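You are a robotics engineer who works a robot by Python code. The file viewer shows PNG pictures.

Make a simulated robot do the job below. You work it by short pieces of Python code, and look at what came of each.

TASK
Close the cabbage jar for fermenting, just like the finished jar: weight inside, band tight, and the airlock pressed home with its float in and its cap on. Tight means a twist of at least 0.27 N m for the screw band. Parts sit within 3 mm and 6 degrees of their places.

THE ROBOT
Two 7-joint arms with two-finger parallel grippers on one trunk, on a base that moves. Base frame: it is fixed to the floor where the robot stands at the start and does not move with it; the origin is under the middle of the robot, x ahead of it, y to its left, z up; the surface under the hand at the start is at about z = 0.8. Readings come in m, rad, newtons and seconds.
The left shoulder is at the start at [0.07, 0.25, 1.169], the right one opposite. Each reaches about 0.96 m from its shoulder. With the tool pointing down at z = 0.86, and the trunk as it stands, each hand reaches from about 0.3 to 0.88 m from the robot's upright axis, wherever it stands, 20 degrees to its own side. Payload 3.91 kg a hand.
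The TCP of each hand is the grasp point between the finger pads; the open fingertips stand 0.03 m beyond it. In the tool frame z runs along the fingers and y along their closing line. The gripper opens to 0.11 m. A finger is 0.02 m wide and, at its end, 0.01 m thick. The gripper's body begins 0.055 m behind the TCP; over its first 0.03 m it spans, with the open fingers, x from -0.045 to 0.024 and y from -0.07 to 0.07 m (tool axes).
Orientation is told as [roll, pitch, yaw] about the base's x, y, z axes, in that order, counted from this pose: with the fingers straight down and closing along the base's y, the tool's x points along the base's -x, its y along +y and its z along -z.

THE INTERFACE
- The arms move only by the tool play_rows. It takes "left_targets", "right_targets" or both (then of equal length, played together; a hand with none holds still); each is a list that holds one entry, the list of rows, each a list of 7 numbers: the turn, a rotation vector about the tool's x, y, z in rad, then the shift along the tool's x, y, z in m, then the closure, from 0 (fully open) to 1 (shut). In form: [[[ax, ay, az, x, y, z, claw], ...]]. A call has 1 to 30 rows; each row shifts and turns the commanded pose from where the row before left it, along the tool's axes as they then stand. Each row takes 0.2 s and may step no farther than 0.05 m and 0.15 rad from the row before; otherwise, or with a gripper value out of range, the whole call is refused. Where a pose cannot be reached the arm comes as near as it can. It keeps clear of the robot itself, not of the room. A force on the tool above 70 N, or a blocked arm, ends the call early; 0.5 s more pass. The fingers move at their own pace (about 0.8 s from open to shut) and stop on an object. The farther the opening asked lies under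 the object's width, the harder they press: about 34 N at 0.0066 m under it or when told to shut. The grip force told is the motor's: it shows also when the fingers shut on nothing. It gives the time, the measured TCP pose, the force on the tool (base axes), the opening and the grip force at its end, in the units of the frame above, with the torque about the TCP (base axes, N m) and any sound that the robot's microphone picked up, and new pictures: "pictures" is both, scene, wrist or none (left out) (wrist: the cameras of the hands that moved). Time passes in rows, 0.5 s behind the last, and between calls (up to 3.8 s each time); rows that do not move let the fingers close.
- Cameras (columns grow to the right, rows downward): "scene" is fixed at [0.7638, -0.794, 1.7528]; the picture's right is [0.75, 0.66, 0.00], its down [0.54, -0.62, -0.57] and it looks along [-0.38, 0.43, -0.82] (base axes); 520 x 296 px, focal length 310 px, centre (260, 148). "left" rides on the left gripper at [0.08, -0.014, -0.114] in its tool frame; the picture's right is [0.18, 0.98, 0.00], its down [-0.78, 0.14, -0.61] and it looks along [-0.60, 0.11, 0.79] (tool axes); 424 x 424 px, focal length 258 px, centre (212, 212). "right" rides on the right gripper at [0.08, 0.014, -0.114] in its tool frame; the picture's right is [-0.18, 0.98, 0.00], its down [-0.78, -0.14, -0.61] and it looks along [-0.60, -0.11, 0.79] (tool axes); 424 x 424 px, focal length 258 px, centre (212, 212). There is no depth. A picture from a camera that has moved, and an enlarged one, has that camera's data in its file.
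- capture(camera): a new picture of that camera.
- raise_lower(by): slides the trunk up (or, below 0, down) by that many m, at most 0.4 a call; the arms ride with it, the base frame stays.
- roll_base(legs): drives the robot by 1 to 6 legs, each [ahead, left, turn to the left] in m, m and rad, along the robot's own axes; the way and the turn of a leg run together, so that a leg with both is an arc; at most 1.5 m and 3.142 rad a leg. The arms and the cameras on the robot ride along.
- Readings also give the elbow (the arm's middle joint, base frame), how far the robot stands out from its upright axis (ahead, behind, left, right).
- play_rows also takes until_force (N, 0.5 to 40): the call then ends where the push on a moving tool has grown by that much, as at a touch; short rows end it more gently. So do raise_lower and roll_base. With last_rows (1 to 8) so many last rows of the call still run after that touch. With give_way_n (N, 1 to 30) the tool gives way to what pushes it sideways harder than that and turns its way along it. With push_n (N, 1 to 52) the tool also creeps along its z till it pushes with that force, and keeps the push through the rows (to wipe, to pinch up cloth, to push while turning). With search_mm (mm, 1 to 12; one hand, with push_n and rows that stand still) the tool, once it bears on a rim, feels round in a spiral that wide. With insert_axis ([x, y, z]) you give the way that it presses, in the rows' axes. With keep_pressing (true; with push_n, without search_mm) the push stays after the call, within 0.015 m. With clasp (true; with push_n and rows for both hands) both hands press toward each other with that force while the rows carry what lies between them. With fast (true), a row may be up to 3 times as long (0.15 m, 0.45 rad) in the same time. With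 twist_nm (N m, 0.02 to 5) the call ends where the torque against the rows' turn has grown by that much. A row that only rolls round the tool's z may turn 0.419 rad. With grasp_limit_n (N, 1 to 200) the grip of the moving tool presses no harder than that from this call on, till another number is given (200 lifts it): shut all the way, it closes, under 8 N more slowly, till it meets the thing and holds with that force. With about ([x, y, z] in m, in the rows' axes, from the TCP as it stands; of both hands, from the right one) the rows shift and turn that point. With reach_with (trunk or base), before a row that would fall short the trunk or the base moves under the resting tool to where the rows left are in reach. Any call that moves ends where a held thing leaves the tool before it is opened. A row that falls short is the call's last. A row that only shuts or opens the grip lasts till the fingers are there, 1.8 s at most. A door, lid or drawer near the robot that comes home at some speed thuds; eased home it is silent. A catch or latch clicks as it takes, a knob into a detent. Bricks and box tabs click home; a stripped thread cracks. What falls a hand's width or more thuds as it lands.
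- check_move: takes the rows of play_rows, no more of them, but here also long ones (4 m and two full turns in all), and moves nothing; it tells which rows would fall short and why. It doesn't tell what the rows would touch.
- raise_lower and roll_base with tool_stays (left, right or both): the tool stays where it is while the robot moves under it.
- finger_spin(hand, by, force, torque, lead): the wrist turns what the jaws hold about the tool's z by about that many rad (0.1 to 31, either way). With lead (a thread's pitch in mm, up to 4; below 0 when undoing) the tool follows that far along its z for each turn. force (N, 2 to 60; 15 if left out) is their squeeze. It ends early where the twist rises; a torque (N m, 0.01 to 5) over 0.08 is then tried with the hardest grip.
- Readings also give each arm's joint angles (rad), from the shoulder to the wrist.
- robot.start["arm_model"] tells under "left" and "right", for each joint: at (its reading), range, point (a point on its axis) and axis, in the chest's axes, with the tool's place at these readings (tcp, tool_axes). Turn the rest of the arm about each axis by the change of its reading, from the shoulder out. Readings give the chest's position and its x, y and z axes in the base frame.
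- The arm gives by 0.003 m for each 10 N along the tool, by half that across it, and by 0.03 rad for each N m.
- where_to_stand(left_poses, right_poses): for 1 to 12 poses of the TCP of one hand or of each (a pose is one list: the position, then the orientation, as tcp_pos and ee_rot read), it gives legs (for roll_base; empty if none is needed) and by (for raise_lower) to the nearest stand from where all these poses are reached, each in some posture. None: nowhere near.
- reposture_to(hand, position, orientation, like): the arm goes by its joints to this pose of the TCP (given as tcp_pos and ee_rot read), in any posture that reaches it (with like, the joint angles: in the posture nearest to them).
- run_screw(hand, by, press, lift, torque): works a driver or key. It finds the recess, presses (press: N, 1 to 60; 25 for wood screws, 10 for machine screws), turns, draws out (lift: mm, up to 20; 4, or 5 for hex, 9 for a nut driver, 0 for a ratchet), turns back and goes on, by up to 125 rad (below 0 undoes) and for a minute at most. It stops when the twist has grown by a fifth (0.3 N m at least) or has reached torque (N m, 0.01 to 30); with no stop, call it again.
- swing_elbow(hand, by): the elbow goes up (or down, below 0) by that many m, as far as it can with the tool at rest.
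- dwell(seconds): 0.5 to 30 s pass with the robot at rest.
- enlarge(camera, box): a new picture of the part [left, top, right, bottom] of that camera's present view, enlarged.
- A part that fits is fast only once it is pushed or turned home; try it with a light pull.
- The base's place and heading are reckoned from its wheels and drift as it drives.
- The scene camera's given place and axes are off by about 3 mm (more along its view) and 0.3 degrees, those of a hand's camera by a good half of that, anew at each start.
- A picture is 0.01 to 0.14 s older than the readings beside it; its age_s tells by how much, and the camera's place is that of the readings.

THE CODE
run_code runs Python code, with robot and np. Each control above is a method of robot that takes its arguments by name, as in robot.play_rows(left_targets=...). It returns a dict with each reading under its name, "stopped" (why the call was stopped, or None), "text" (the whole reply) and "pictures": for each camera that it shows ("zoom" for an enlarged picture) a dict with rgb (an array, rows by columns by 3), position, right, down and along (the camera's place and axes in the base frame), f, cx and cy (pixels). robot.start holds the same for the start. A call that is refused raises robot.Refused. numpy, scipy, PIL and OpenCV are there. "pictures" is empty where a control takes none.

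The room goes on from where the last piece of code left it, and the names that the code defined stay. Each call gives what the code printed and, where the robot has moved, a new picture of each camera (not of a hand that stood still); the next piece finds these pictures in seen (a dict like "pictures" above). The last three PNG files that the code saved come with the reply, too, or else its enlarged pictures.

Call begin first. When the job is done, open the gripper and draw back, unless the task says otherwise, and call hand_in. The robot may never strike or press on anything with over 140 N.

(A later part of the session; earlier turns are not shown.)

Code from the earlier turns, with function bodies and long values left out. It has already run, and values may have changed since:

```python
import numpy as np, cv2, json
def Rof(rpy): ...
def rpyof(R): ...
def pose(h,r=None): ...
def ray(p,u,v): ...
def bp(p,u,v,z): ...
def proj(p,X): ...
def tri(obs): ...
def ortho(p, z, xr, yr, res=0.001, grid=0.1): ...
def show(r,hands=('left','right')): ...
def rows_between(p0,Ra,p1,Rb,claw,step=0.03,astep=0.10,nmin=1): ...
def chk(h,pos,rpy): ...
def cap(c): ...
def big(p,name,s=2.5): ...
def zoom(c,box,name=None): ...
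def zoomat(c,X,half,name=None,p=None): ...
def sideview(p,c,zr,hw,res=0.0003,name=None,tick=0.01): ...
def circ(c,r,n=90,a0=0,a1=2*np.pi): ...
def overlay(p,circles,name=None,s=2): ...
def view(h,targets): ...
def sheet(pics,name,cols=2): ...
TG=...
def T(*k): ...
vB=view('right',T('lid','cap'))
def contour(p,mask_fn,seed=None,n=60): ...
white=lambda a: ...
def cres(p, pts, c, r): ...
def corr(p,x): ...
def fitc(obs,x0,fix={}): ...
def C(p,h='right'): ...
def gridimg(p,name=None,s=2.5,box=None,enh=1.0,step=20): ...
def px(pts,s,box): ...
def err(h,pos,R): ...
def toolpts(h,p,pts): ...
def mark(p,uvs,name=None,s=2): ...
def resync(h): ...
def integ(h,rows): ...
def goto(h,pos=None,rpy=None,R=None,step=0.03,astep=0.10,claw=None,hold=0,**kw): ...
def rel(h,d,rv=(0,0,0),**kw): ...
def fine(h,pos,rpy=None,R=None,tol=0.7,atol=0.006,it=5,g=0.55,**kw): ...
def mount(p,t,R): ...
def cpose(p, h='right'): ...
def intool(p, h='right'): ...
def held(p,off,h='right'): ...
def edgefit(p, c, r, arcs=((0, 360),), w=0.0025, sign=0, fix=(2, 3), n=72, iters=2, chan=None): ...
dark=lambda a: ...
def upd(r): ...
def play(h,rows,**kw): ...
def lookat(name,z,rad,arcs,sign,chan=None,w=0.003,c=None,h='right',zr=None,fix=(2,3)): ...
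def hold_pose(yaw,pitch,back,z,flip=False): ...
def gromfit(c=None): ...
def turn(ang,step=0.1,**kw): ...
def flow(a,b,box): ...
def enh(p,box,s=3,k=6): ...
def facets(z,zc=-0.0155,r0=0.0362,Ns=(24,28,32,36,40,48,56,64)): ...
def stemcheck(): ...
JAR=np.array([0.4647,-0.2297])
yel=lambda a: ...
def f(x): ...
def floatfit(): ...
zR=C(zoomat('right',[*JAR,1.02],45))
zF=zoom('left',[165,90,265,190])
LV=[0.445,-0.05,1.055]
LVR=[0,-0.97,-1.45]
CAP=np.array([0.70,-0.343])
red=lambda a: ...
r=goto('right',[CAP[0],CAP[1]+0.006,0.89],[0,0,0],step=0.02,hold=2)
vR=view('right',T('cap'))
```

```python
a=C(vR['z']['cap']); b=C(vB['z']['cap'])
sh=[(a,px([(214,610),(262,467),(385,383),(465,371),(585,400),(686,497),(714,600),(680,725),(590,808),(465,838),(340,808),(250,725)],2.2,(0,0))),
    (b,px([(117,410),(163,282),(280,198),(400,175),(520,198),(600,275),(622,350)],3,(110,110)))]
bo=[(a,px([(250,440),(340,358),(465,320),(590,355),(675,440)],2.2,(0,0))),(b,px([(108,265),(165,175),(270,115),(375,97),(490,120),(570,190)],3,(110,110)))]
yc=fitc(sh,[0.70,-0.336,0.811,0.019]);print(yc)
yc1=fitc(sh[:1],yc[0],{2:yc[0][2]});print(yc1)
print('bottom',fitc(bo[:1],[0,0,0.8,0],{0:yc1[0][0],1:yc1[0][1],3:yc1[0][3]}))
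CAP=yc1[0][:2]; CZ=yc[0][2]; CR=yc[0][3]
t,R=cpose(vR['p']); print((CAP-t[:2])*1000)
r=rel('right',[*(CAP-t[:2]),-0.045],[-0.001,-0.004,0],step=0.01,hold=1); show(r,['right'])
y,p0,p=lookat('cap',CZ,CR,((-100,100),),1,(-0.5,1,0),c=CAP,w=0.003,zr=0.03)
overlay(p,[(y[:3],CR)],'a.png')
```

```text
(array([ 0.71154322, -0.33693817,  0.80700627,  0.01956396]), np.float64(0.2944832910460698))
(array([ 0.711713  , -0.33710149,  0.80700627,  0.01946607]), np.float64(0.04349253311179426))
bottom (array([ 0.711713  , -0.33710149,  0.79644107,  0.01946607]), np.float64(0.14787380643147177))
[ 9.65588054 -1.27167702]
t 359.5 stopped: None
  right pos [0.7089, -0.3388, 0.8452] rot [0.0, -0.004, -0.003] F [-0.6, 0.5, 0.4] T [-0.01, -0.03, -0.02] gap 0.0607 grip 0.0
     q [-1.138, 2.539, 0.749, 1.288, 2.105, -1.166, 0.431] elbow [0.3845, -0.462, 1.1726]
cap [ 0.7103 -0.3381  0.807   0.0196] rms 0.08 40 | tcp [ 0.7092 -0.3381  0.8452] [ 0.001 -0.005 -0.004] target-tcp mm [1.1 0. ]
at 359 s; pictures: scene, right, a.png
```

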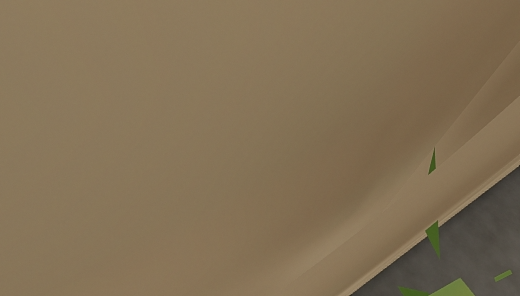

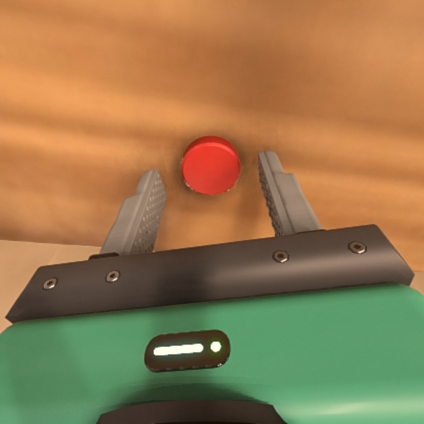

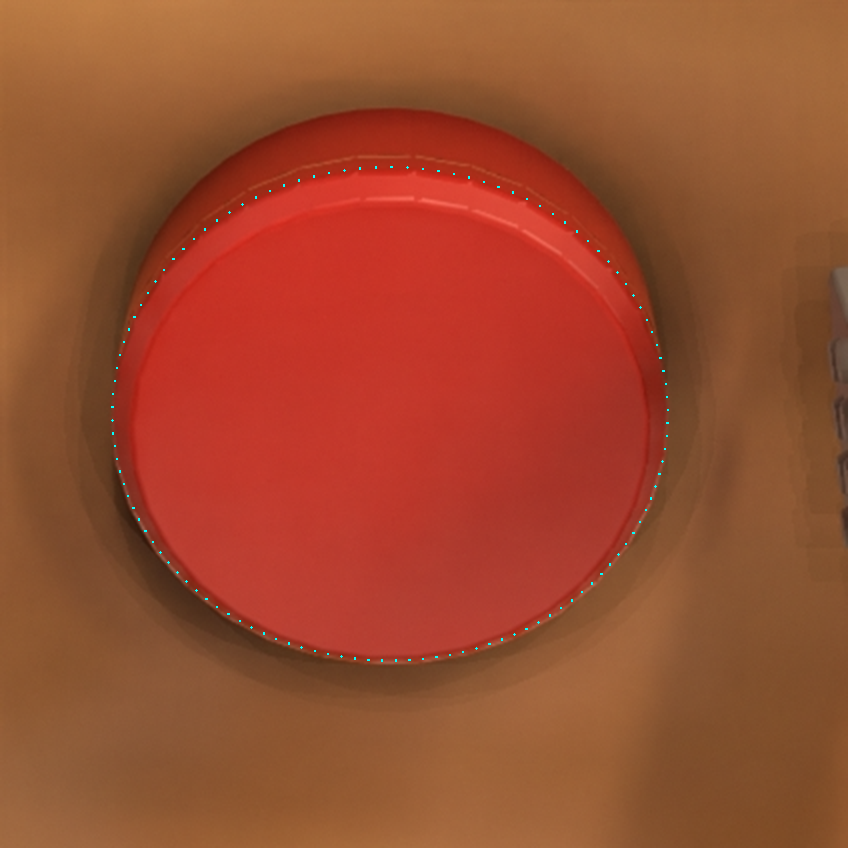

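```python
r=upd(robot.raise_lower(by=-0.04,tool_stays='right')); resync('right');resync('left'); show(r)
y,p0,p=lookat('cap',CZ,CR,((-100,100),),1,(-0.5,1,0),c=CAP,w=0.004,zr=0.03); t,R=cpose(p0)
r=rel('right',[*(y[:2]-t[:2]),-0.006],[0,0.003,0],step=0.003,until_force=3)
r=rel('right',[0,0,-0.016],step=0.0015,until_force=3); show(r,['right'])
r=rel('right',[0,0,0.0016],hold=1); show(r,['right'])
y,p0,p=lookat('cap',CZ,CR,((-100,100),),1,(-0.5,1,0),c=CAP,w=0.004,zr=0.035)
overlay(p,[(y[:3],CR)],'a.png')
```

```text
t 360.7 stopped: None
  left pos [0.4436, -0.0496, 1.0149] rot [0.004, -0.977, -1.456] F [0.5, -0.7, -0.1] T [-0.01, 0.01, -0.02] gap 0.1095 grip 0.1
     q [1.805, 0.644, -1.468, 2.168, -1.407, 0.695, -2.995] elbow [0.3922, 0.4754, 1.0831]
  right pos [0.7098, -0.338, 0.8452] rot [0.0, -0.004, -0.003] F [0.8, -0.2, -0.3] T [0.01, -0.03, 0.03] gap 0.0607 grip 0.0
     q [-1.082, 2.539, 0.761, 1.285, 2.126, -1.227, 0.424] elbow [0.3732, -0.4673, 1.1503]
cap [ 0.71   -0.3373  0.807   0.0196] rms 0.08 40 | tcp [ 0.7092 -0.3368  0.8454] [ 0.002 -0.003 -0.004] target-tcp mm [ 0.8 -0.5]
  >> stopped in row 9 (right hand): the force on the tool changed by as much as was asked; the commanded pose now lies on the row's line, as far along as the tool got
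t 364.0 stopped: stopped in row 9 (right hand): the force on the tool changed by as much as was asked; the commanded pose now lies on the row's line, as far along as the tool got
  right pos [0.7104, -0.3388, 0.8302] rot [-0.001, -0.004, -0.003] F [0.7, 0.4, 0.7] T [-0.04, -0.04, -0.02] gap 0.0607 grip 0.1
     q [-1.105, 2.539, 0.756, 1.283, 2.117, -1.203, 0.424] elbow [0.3778, -0.4663, 1.1421]
t 364.5 stopped: None
  right pos [0.7116, -0.3377, 0.832] rot [0.0, -0.004, -0.003] F [-0.9, 0.0, 0.4] T [0.01, -0.01, -0.03] gap 0.0608 grip 0.0
     q [-1.103, 2.539, 0.757, 1.281, 2.119, -1.206, 0.424] elbow [0.3778, -0.4663, 1.1421]
cap [ 0.7103 -0.3381  0.807   0.0196] rms 0.1 40 | tcp [ 0.7103 -0.3381  0.8313] [ 0.002 -0.006 -0.003] target-tcp mm [ 0. -0.]
at 365 s; pictures: scene, right, left, a.png
```

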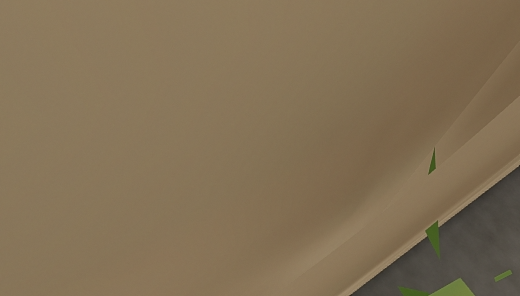

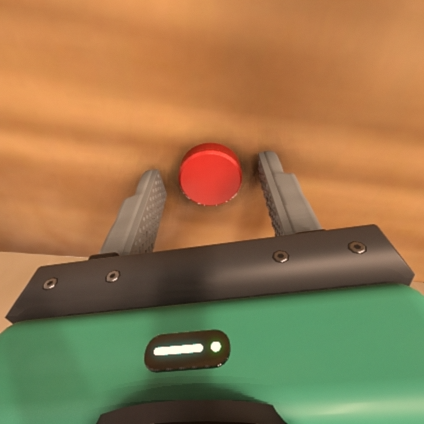

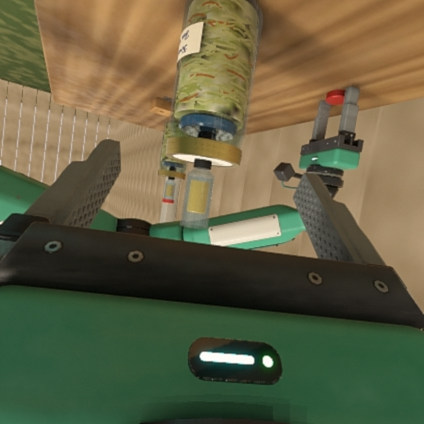

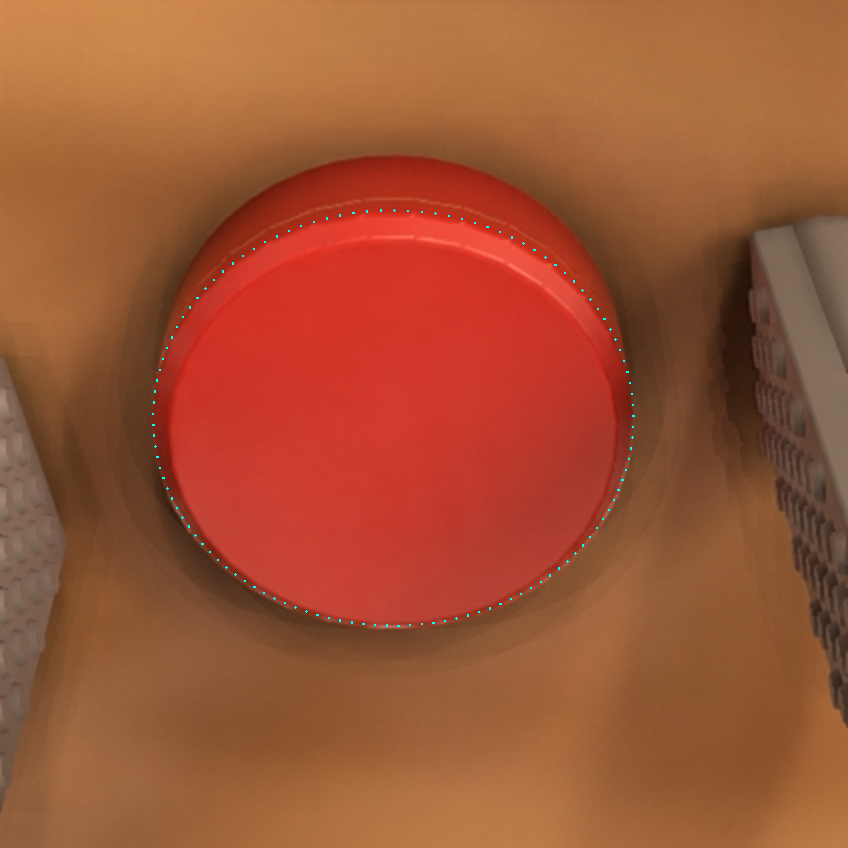

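```python
r=goto('right',claw=1.0,hold=3,grasp_limit_n=25); show(r,['right'])
r=rel('right',[0,0,0.05],step=0.01,hold=1); show(r,['right'])
zC=zoom('right',[160,120,260,220],'a.png')
r=goto('right',[0.68,-0.35,0.97],[0,0,0])
r=upd(robot.raise_lower(by=0.17,tool_stays='left')); resync('right');resync('left'); show(r)
print(chk('right',[*JAR,1.13],[0,0,0]))
```

```text
t 366.3 stopped: None
  right pos [0.7114, -0.3378, 0.8319] rot [0.003, 0.001, -0.004] F [0.3, -0.2, 0.2] T [0.01, 0.04, 0.01] gap 0.0382 grip 20.7
     q [-1.105, 2.539, 0.759, 1.279, 2.122, -1.211, 0.421] elbow [0.3778, -0.4663, 1.1421]
t 367.9 stopped: None
  right pos [0.7109, -0.3364, 0.8819] rot [0.003, -0.001, -0.004] F [0.0, -0.4, 0.1] T [-0.01, -0.02, -0.01] gap 0.0382 grip 20.0
     q [-1.038, 2.541, 0.775, 1.264, 2.149, -1.292, 0.41] elbow [0.3709, -0.4622, 1.1637]
t 372.3 stopped: None
  left pos [0.4438, -0.0501, 1.0147] rot [0.003, -0.973, -1.454] F [0.1, -0.3, -0.2] T [0.01, 0.03, -0.01] gap 0.1095 grip 0.1
     q [1.529, 0.648, -1.684, 2.211, -1.887, 0.517, -2.901] elbow [0.3995, 0.4775, 1.1593]
  right pos [0.6818, -0.3485, 1.1395] rot [0.0, 0.004, 0.007] F [0.5, -0.2, 0.0] T [0.0, 0.02, -0.01] gap 0.0382 grip 20.1
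     q [-0.883, 2.496, 0.789, 1.314, 2.169, -1.435, 0.405] elbow [0.3329, -0.4804, 1.3731]
every row is in reach
at 372 s; pictures: scene, right, a.png
```

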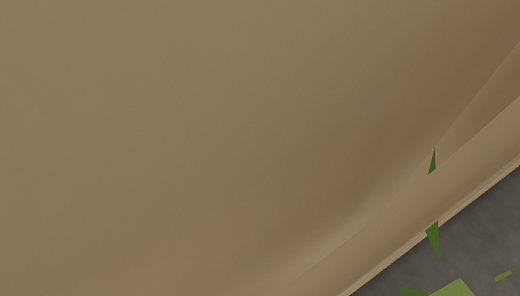

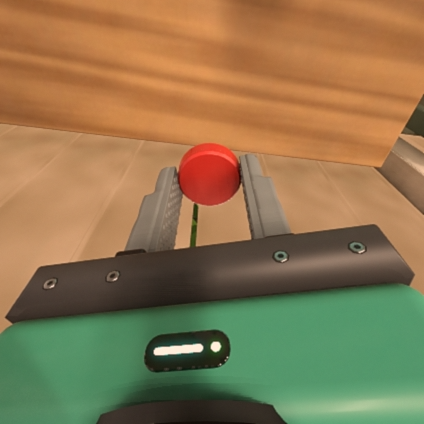

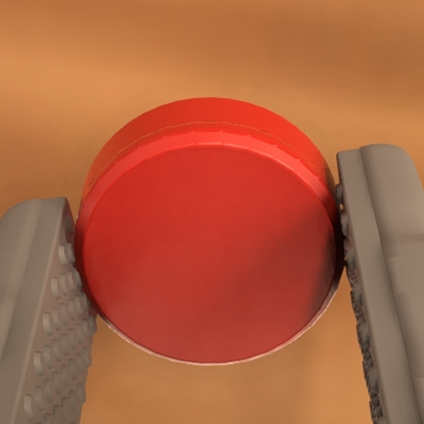

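```python
r=goto('left',[0.445,-0.05,1.06],LVR)
r=goto('right',[*JAR,1.135],[0,0,0],step=0.025)
r=goto('right',[*JAR,1.102],[0,0,0],step=0.008,hold=2); show(r)
def sideL(zr=(1.025,1.095),name='a.png'):
    zL=C(zoomat('left',[*JAR,np.mean(zr)],36),'left'); return sideview(zL,JAR,zr,0.033,0.00008,name,0.005)
sideL()
z=zoom('right',[165,110,255,200]); gridimg(z,'b.png',2,None,2.0)
```

```text
t 377.0 stopped: None
  left pos [0.4441, -0.0498, 1.06] rot [0.002, -0.974, -1.456] F [0.1, -0.1, -0.3] T [-0.01, 0.03, 0.02] gap 0.1095 grip 0.1
     q [1.613, 0.651, -1.634, 2.218, -1.752, 0.557, -2.923] elbow [0.4008, 0.4742, 1.1851]
  right pos [0.4632, -0.229, 1.1024] rot [0.002, 0.006, -0.005] F [0.3, -0.2, -0.2] T [-0.01, 0.01, 0.02] gap 0.0382 grip 20.4
     q [-0.607, 2.391, 0.752, 2.128, 2.126, -1.216, 0.995] elbow [0.2547, -0.5126, 1.4165]
at 377 s; pictures: scene, right, left, a.png, b.png
```

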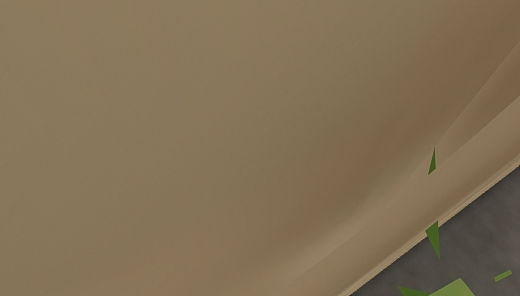

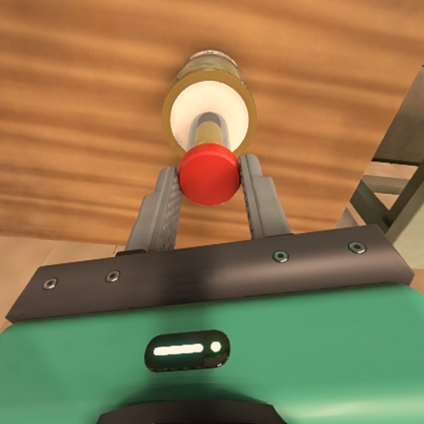

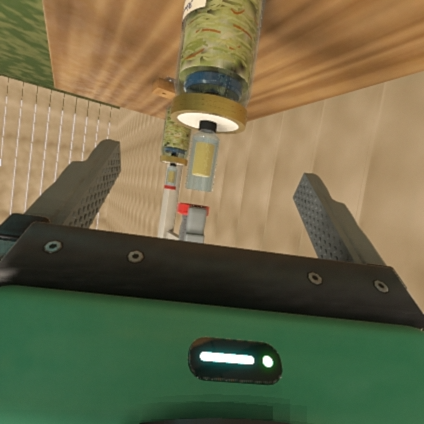

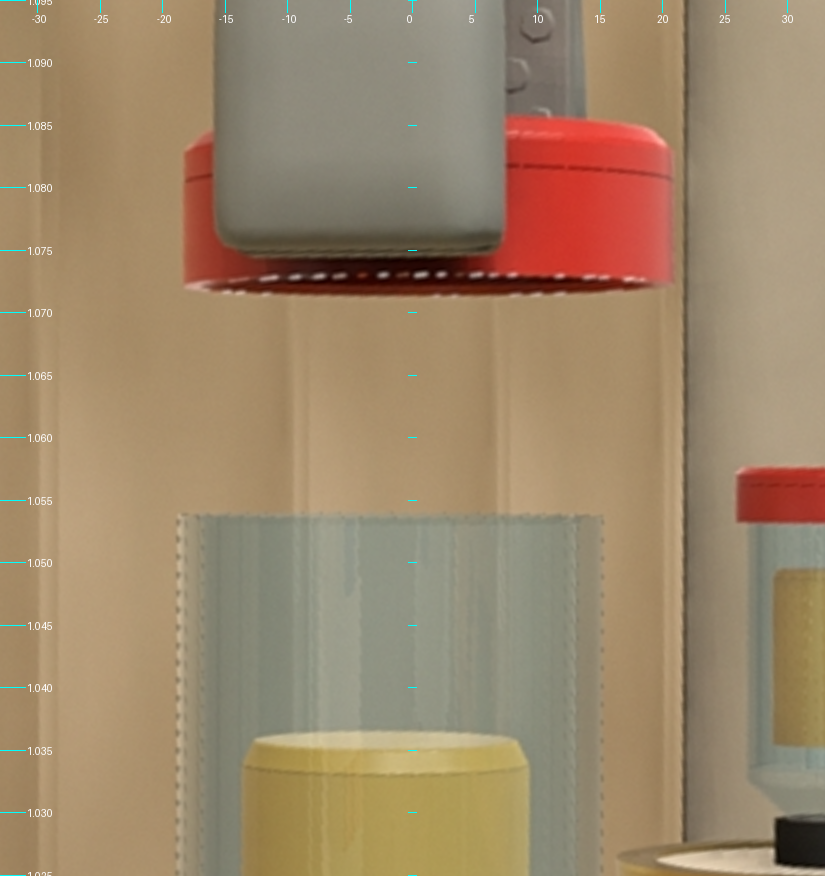

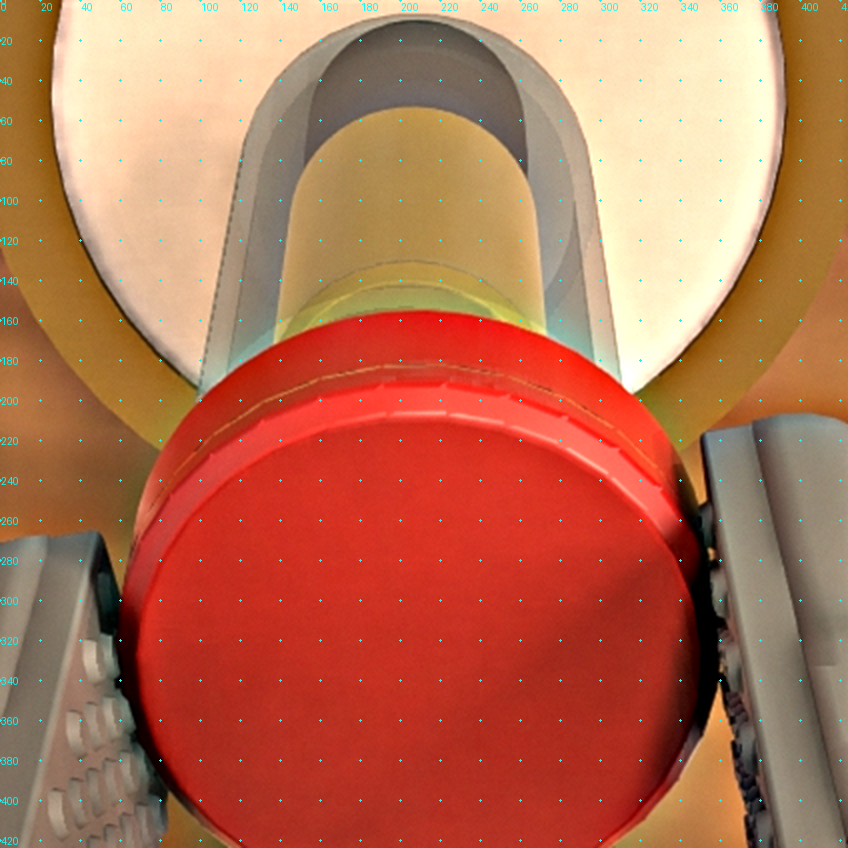

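```python
r=rel('right',[0.003,-0.0011,-0.015],[0,-0.009,0],step=0.004,hold=2); show(r,['right'])
sideL((1.025,1.085))
z=zoom('right',[165,110,255,200]); gridimg(z,'b.png',2,None,2.0)
```

```text
t 378.5 stopped: None
  right pos [0.4665, -0.2296, 1.0886] rot [0.002, -0.006, -0.006] F [0.1, 0.6, -0.2] T [-0.02, 0.01, 0.03] gap 0.0382 grip 20.3
     q [-0.653, 2.375, 0.766, 2.14, 2.066, -1.201, 1.023] elbow [0.2623, -0.5165, 1.403]
at 379 s; pictures: scene, right, a.png, b.png
```

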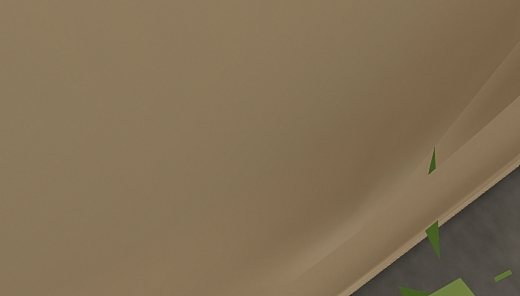

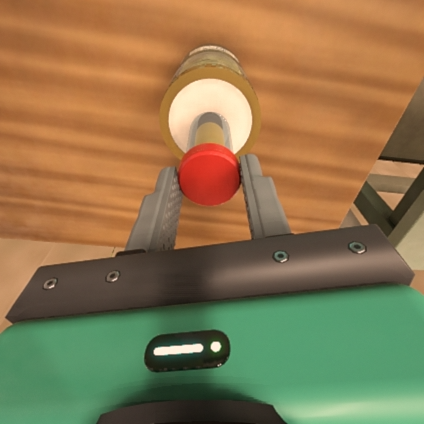

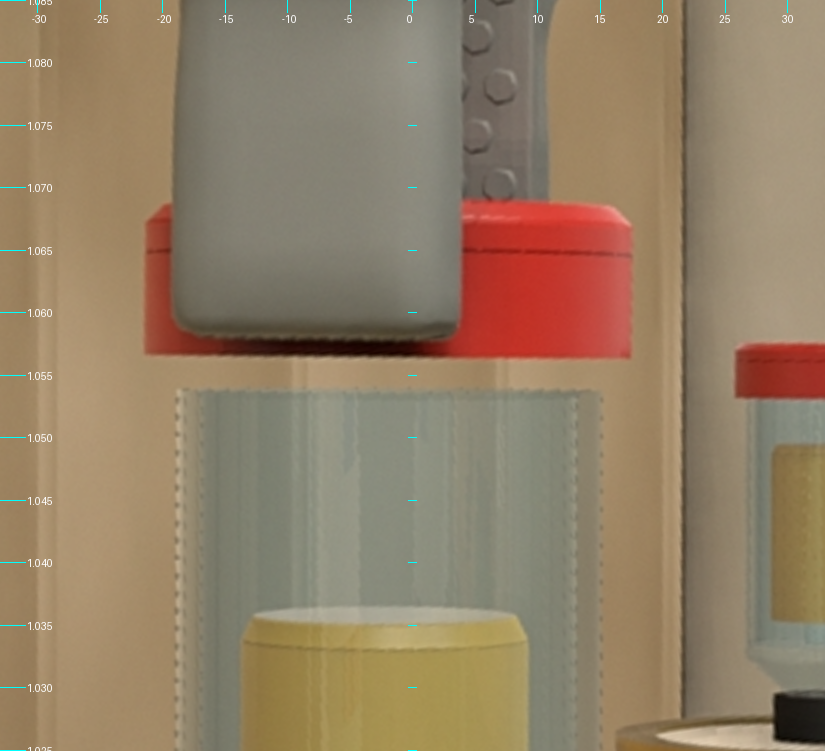

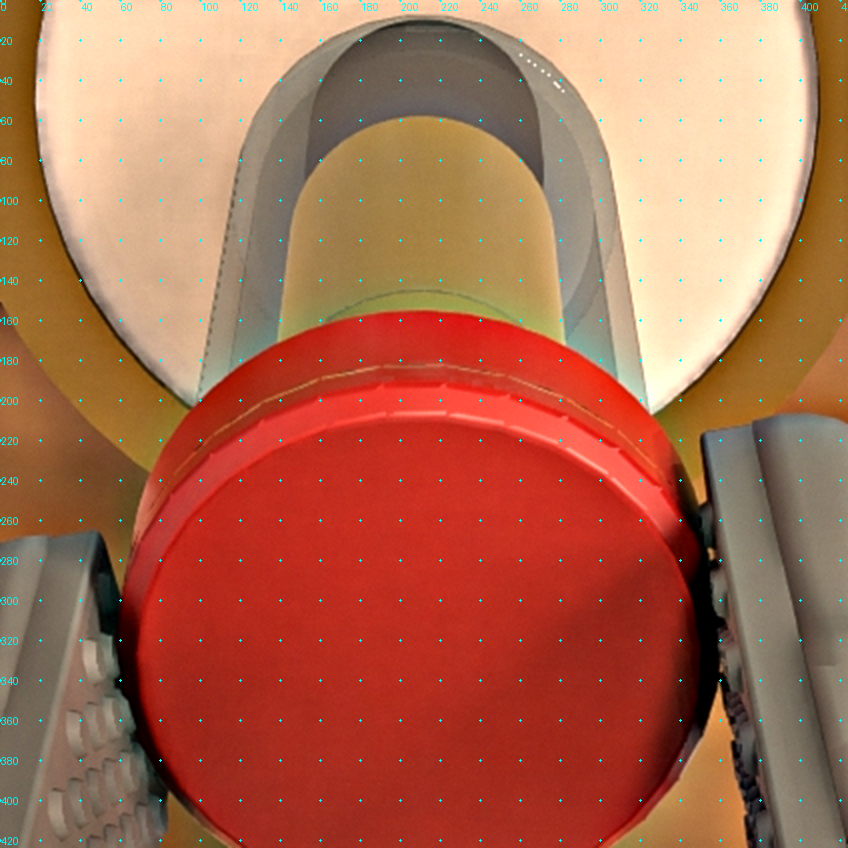

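```python
r=goto('right',claw=1.0,hold=1,grasp_limit_n=200)
r=rel('right',[0,0.0002,-0.015],step=0.0008,until_force=6); show(r,['right'])
sideL((1.02,1.08))
```

```text
>> stopped in row 18 (right hand): the force on the tool changed by as much as was asked; the commanded pose now lies on the row's line, as far along as the tool got
t 383.1 stopped: stopped in row 18 (right hand): the force on the tool changed by as much as was asked; the commanded pose now lies on the row's line, as far along as the tool got
  right pos [0.4682, -0.2292, 1.0782] rot [0.002, -0.006, -0.006] F [-0.5, -0.9, 0.0] T [0.0, 0.01, 0.04] gap 0.038 grip 33.0
     q [-0.67, 2.381, 0.754, 2.145, 2.049, -1.178, 1.031] elbow [0.2683, -0.5192, 1.3983]
at 383 s; pictures: scene, right, a.png
```

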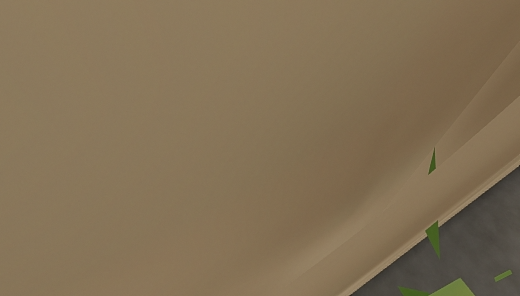

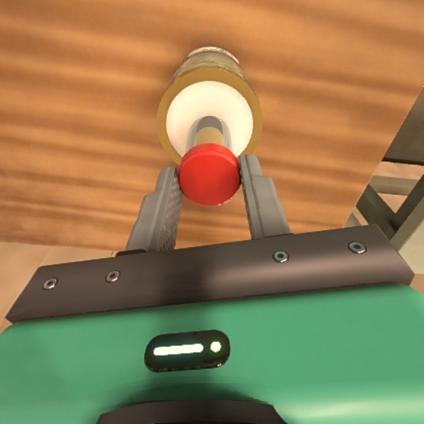

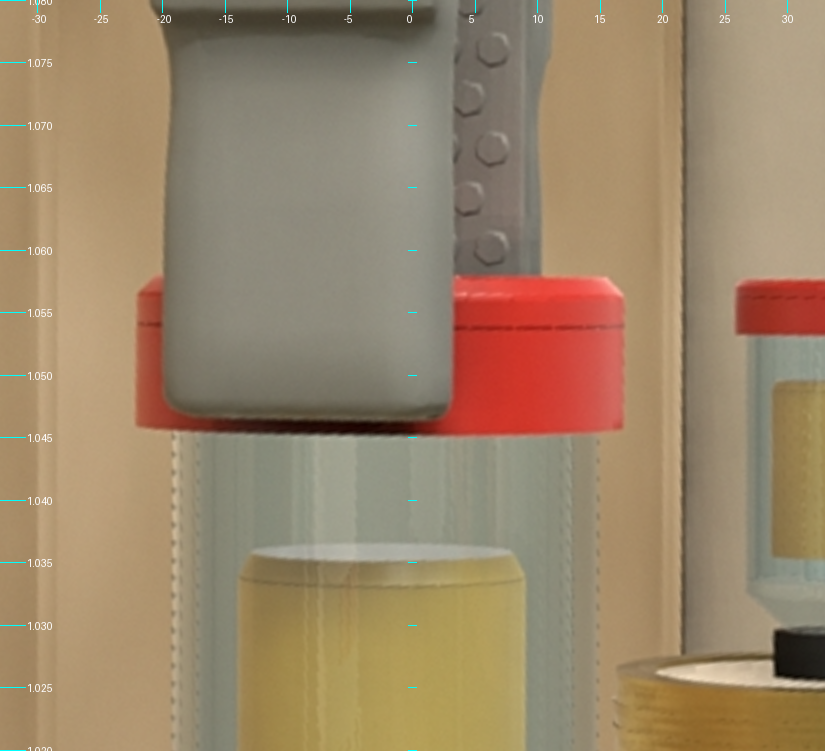

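```python
r=play('right',[[0,0,0,0,0,0,1.0]]*8,push_n=18); show(r,['right']); print(r.get('right_mean force'))
sideL((1.02,1.08))
```

```text
>> heard: snap
t 384.9 stopped: None
  right pos [0.468, -0.2289, 1.078] rot [-0.001, -0.011, -0.003] F [1.1, -1.8, 17.5] T [-0.06, 0.07, 0.03] gap 0.038 grip 32.9
     q [-0.672, 2.382, 0.752, 2.143, 2.044, -1.175, 1.031] elbow [0.2681, -0.5161, 1.4017]
heard snap
[-0.41, -1.46, 16.75]
at 385 s; pictures: scene, a.png
```

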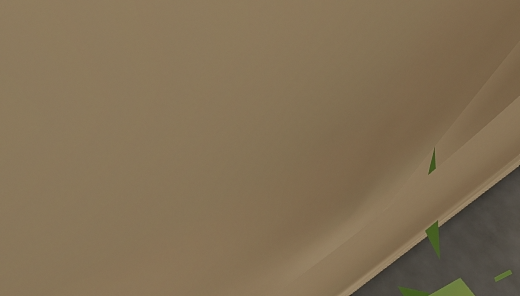

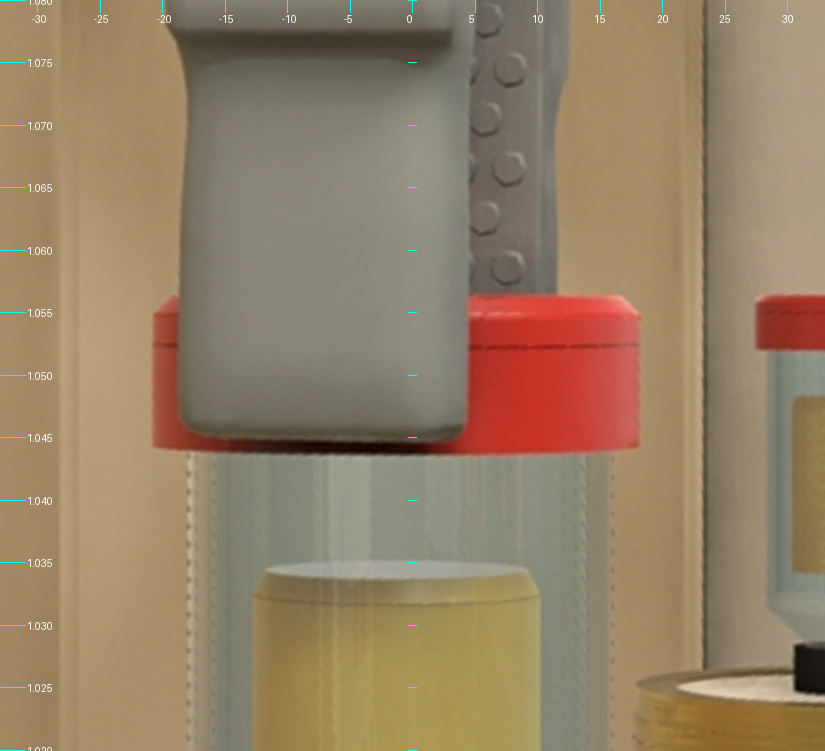

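```python
r=rel('right',[0,0,0.004],step=0.001,hold=2); print(r.get('right_mean force'))
for i in range(10):
    r=rel('right',[0,0,0.0005],hold=2); f=r['right_mean force'][2]; print(r['right_tcp_pos'],f)
    if f<-1.3: break
a=sideL((1.02,1.075),None)
r=play('right',[[0,0,0,0,0,0,1.0]]*8,push_n=12); print(r['right_tcp_pos'],r.get('right_mean force'))
r=rel('right',[0,0,0.0035],step=0.001,hold=2); print(r.get('right_mean force'))
r=goto('right',claw=0.45,hold=3); resync('right')
r=rel('right',[0,0,0.05],step=0.008,hold=2); show(r,['right'])
b=sideL((1.02,1.075),None)
sheet([a,b],'a.png')
zL=C(zoomat('left',[*JAR,0.985],75),'left'); sideview(zL,JAR,(0.90,1.07),0.06,0.0002,'b.png')
```

```text
[-0.41, -0.74, 8.86]
[0.4678, -0.2293, 1.0781] 6.24
[0.4678, -0.2293, 1.0781] 6.4
[0.4678, -0.2294, 1.0781] 3.83
[0.4678, -0.2295, 1.0781] 4.03
cmd/measured differ [0.0007 0.0008 0.0065]
[0.4673, -0.2297, 1.078] 1.68
cmd/measured differ [0.0008 0.0009 0.007 ]
[0.4672, -0.2298, 1.078] 2.24
cmd/measured differ [0.0009 0.0012 0.0077]
[0.4671, -0.2301, 1.0778] 0.28
cmd/measured differ [0.0008 0.0012 0.0082]
[0.4672, -0.2301, 1.0778] -0.44
cmd/measured differ [0.0007 0.001  0.0087]
[0.4673, -0.2299, 1.0778] -3.16
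[0.4673, -0.2297, 1.0776] [-2.76, 0.13, 11.15]
[-2.13, -1.18, 4.05]
t 399.6 stopped: None
  right pos [0.4694, -0.2304, 1.1247] rot [-0.001, -0.008, -0.005] F [0.1, 0.7, -0.1] T [0.0, 0.0, -0.04] gap 0.061 grip 0.0
     q [-0.592, 2.379, 0.787, 2.103, 2.142, -1.265, 0.984] elbow [0.2477, -0.5155, 1.4146]
at 400 s; pictures: scene, right, a.png, b.png
```

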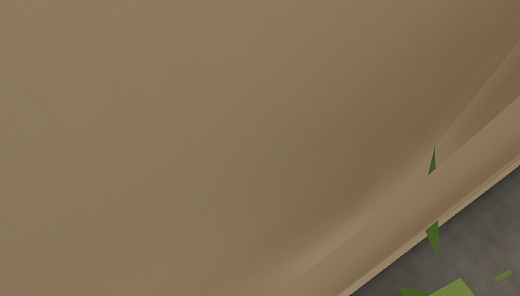

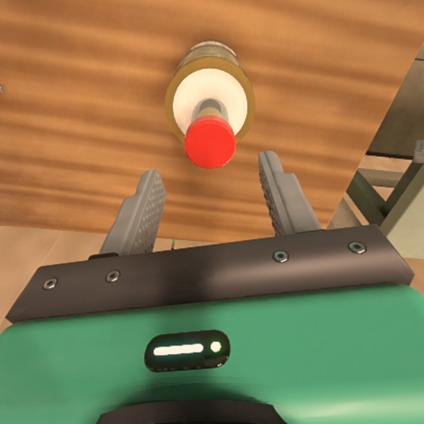

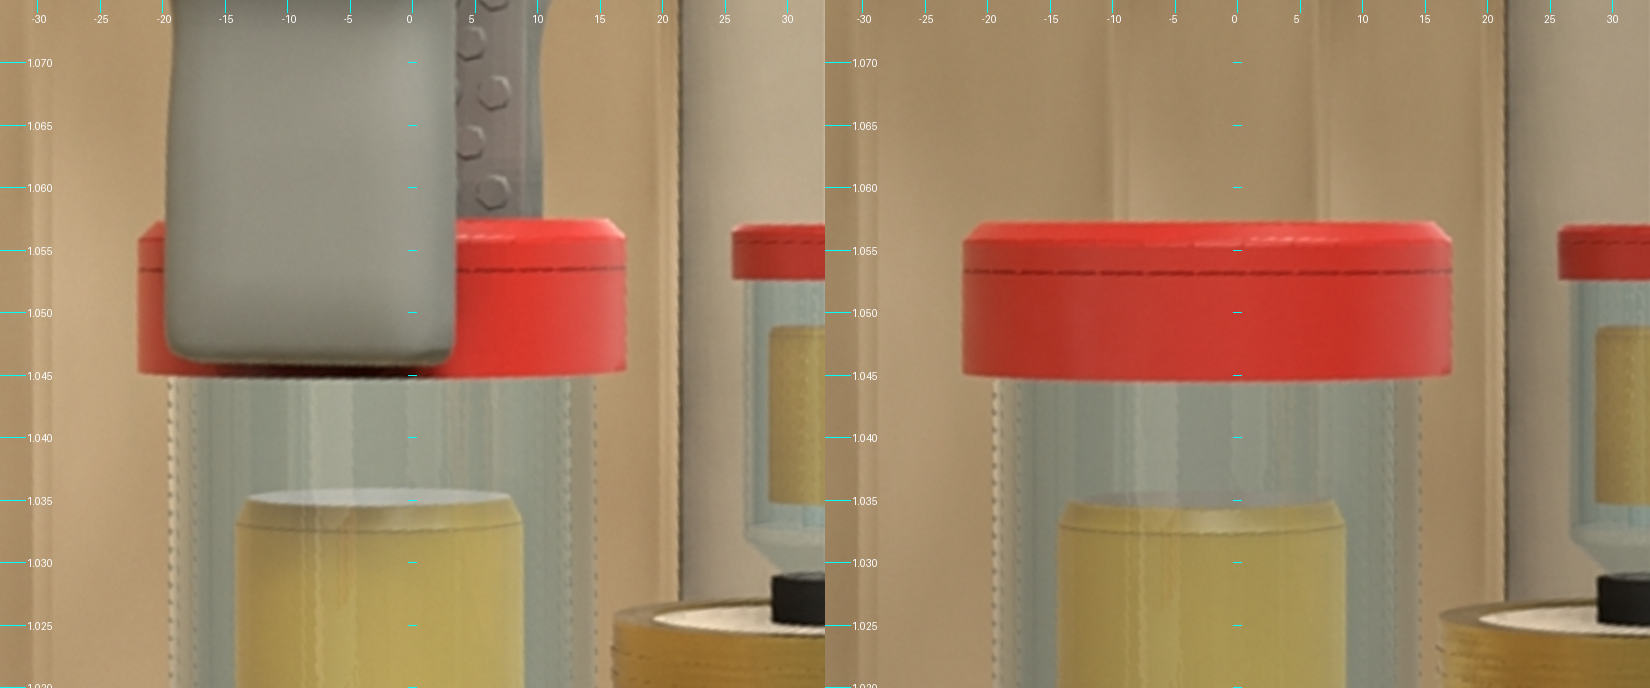

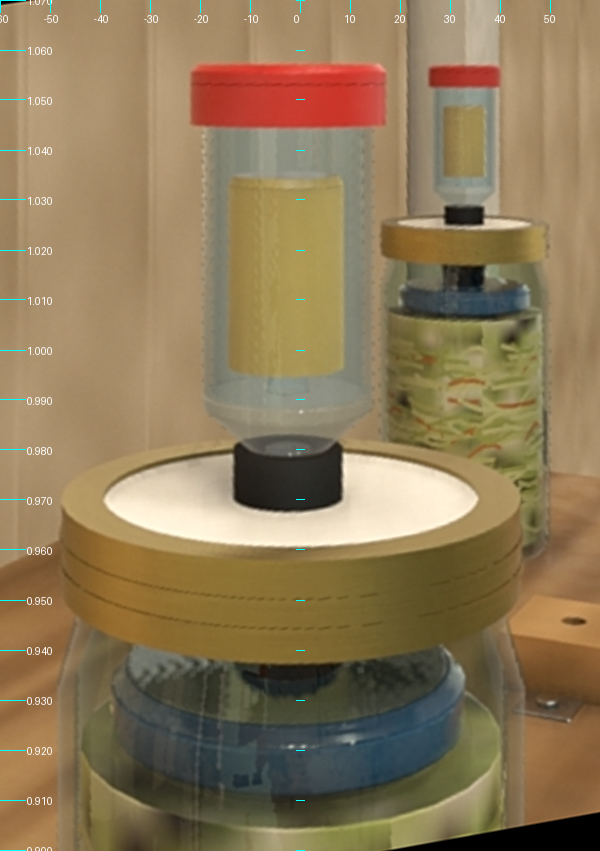

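```python
r=goto('right',[0.44,-0.42,1.15],[0,0,0.2],claw=0.0)
r=goto('left',[0.43,0.05,1.12],[0,-0.5,-1.1])
r=goto('right',[0.33,-0.40,1.10],[0,-0.7,0.85],hold=2); show(r)
JAR2=np.array([0.4665,-0.2295])
zR=C(zoomat('right',[*JAR2,0.97],75)); sideview(zR,JAR2,(0.88,1.07),0.06,0.0002,'a.png')
big(cap('left'),'b.png',1.8)
```

```text
t 406.8 stopped: None
  left pos [0.43, 0.049, 1.1206] rot [0.0, -0.505, -1.105] F [-0.3, 0.5, 0.7] T [0.0, -0.01, 0.0] gap 0.1095 grip 0.0
     q [1.953, 0.731, -1.609, 2.29, -1.452, 1.096, -2.639] elbow [0.3579, 0.5034, 1.2894]
  right pos [0.3298, -0.4009, 1.0951] rot [0.0, -0.705, 0.851] F [0.5, -0.1, -0.6] T [0.0, 0.01, 0.02] gap 0.11 grip 0.0
     q [-0.255, 0.951, 0.983, 2.431, 1.843, -1.759, -0.239] elbow [0.0282, -0.5854, 0.9601]
at 407 s; pictures: scene, right, left, a.png, b.png
```

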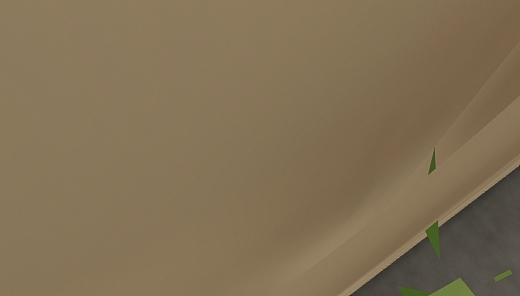

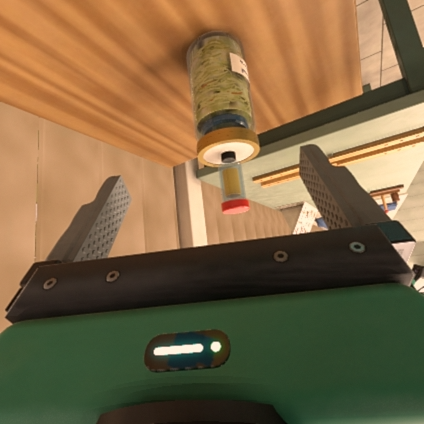

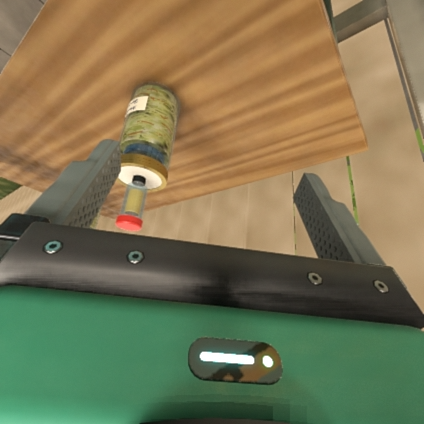

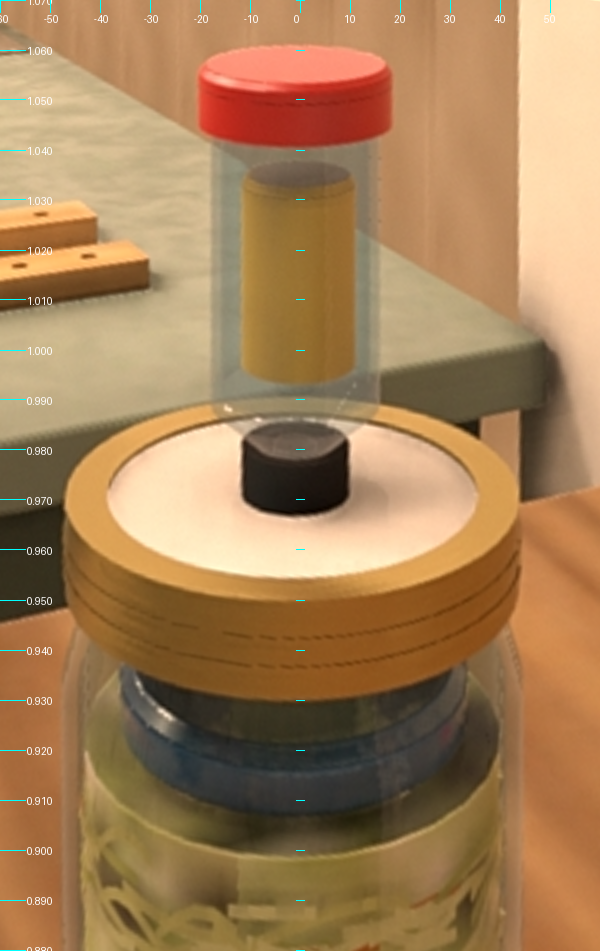

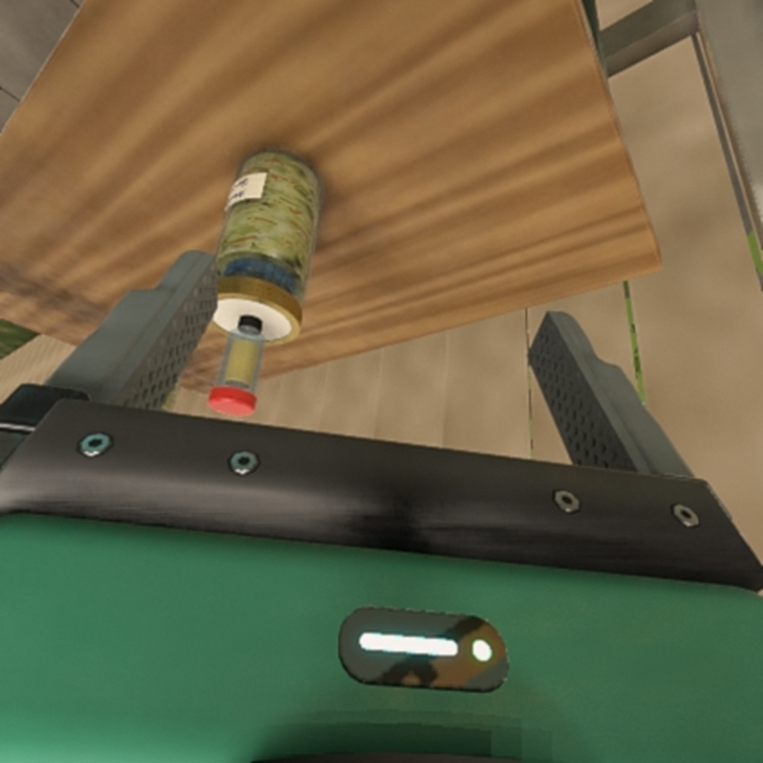

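Request:
hand_in()

```text
Handed in.
```

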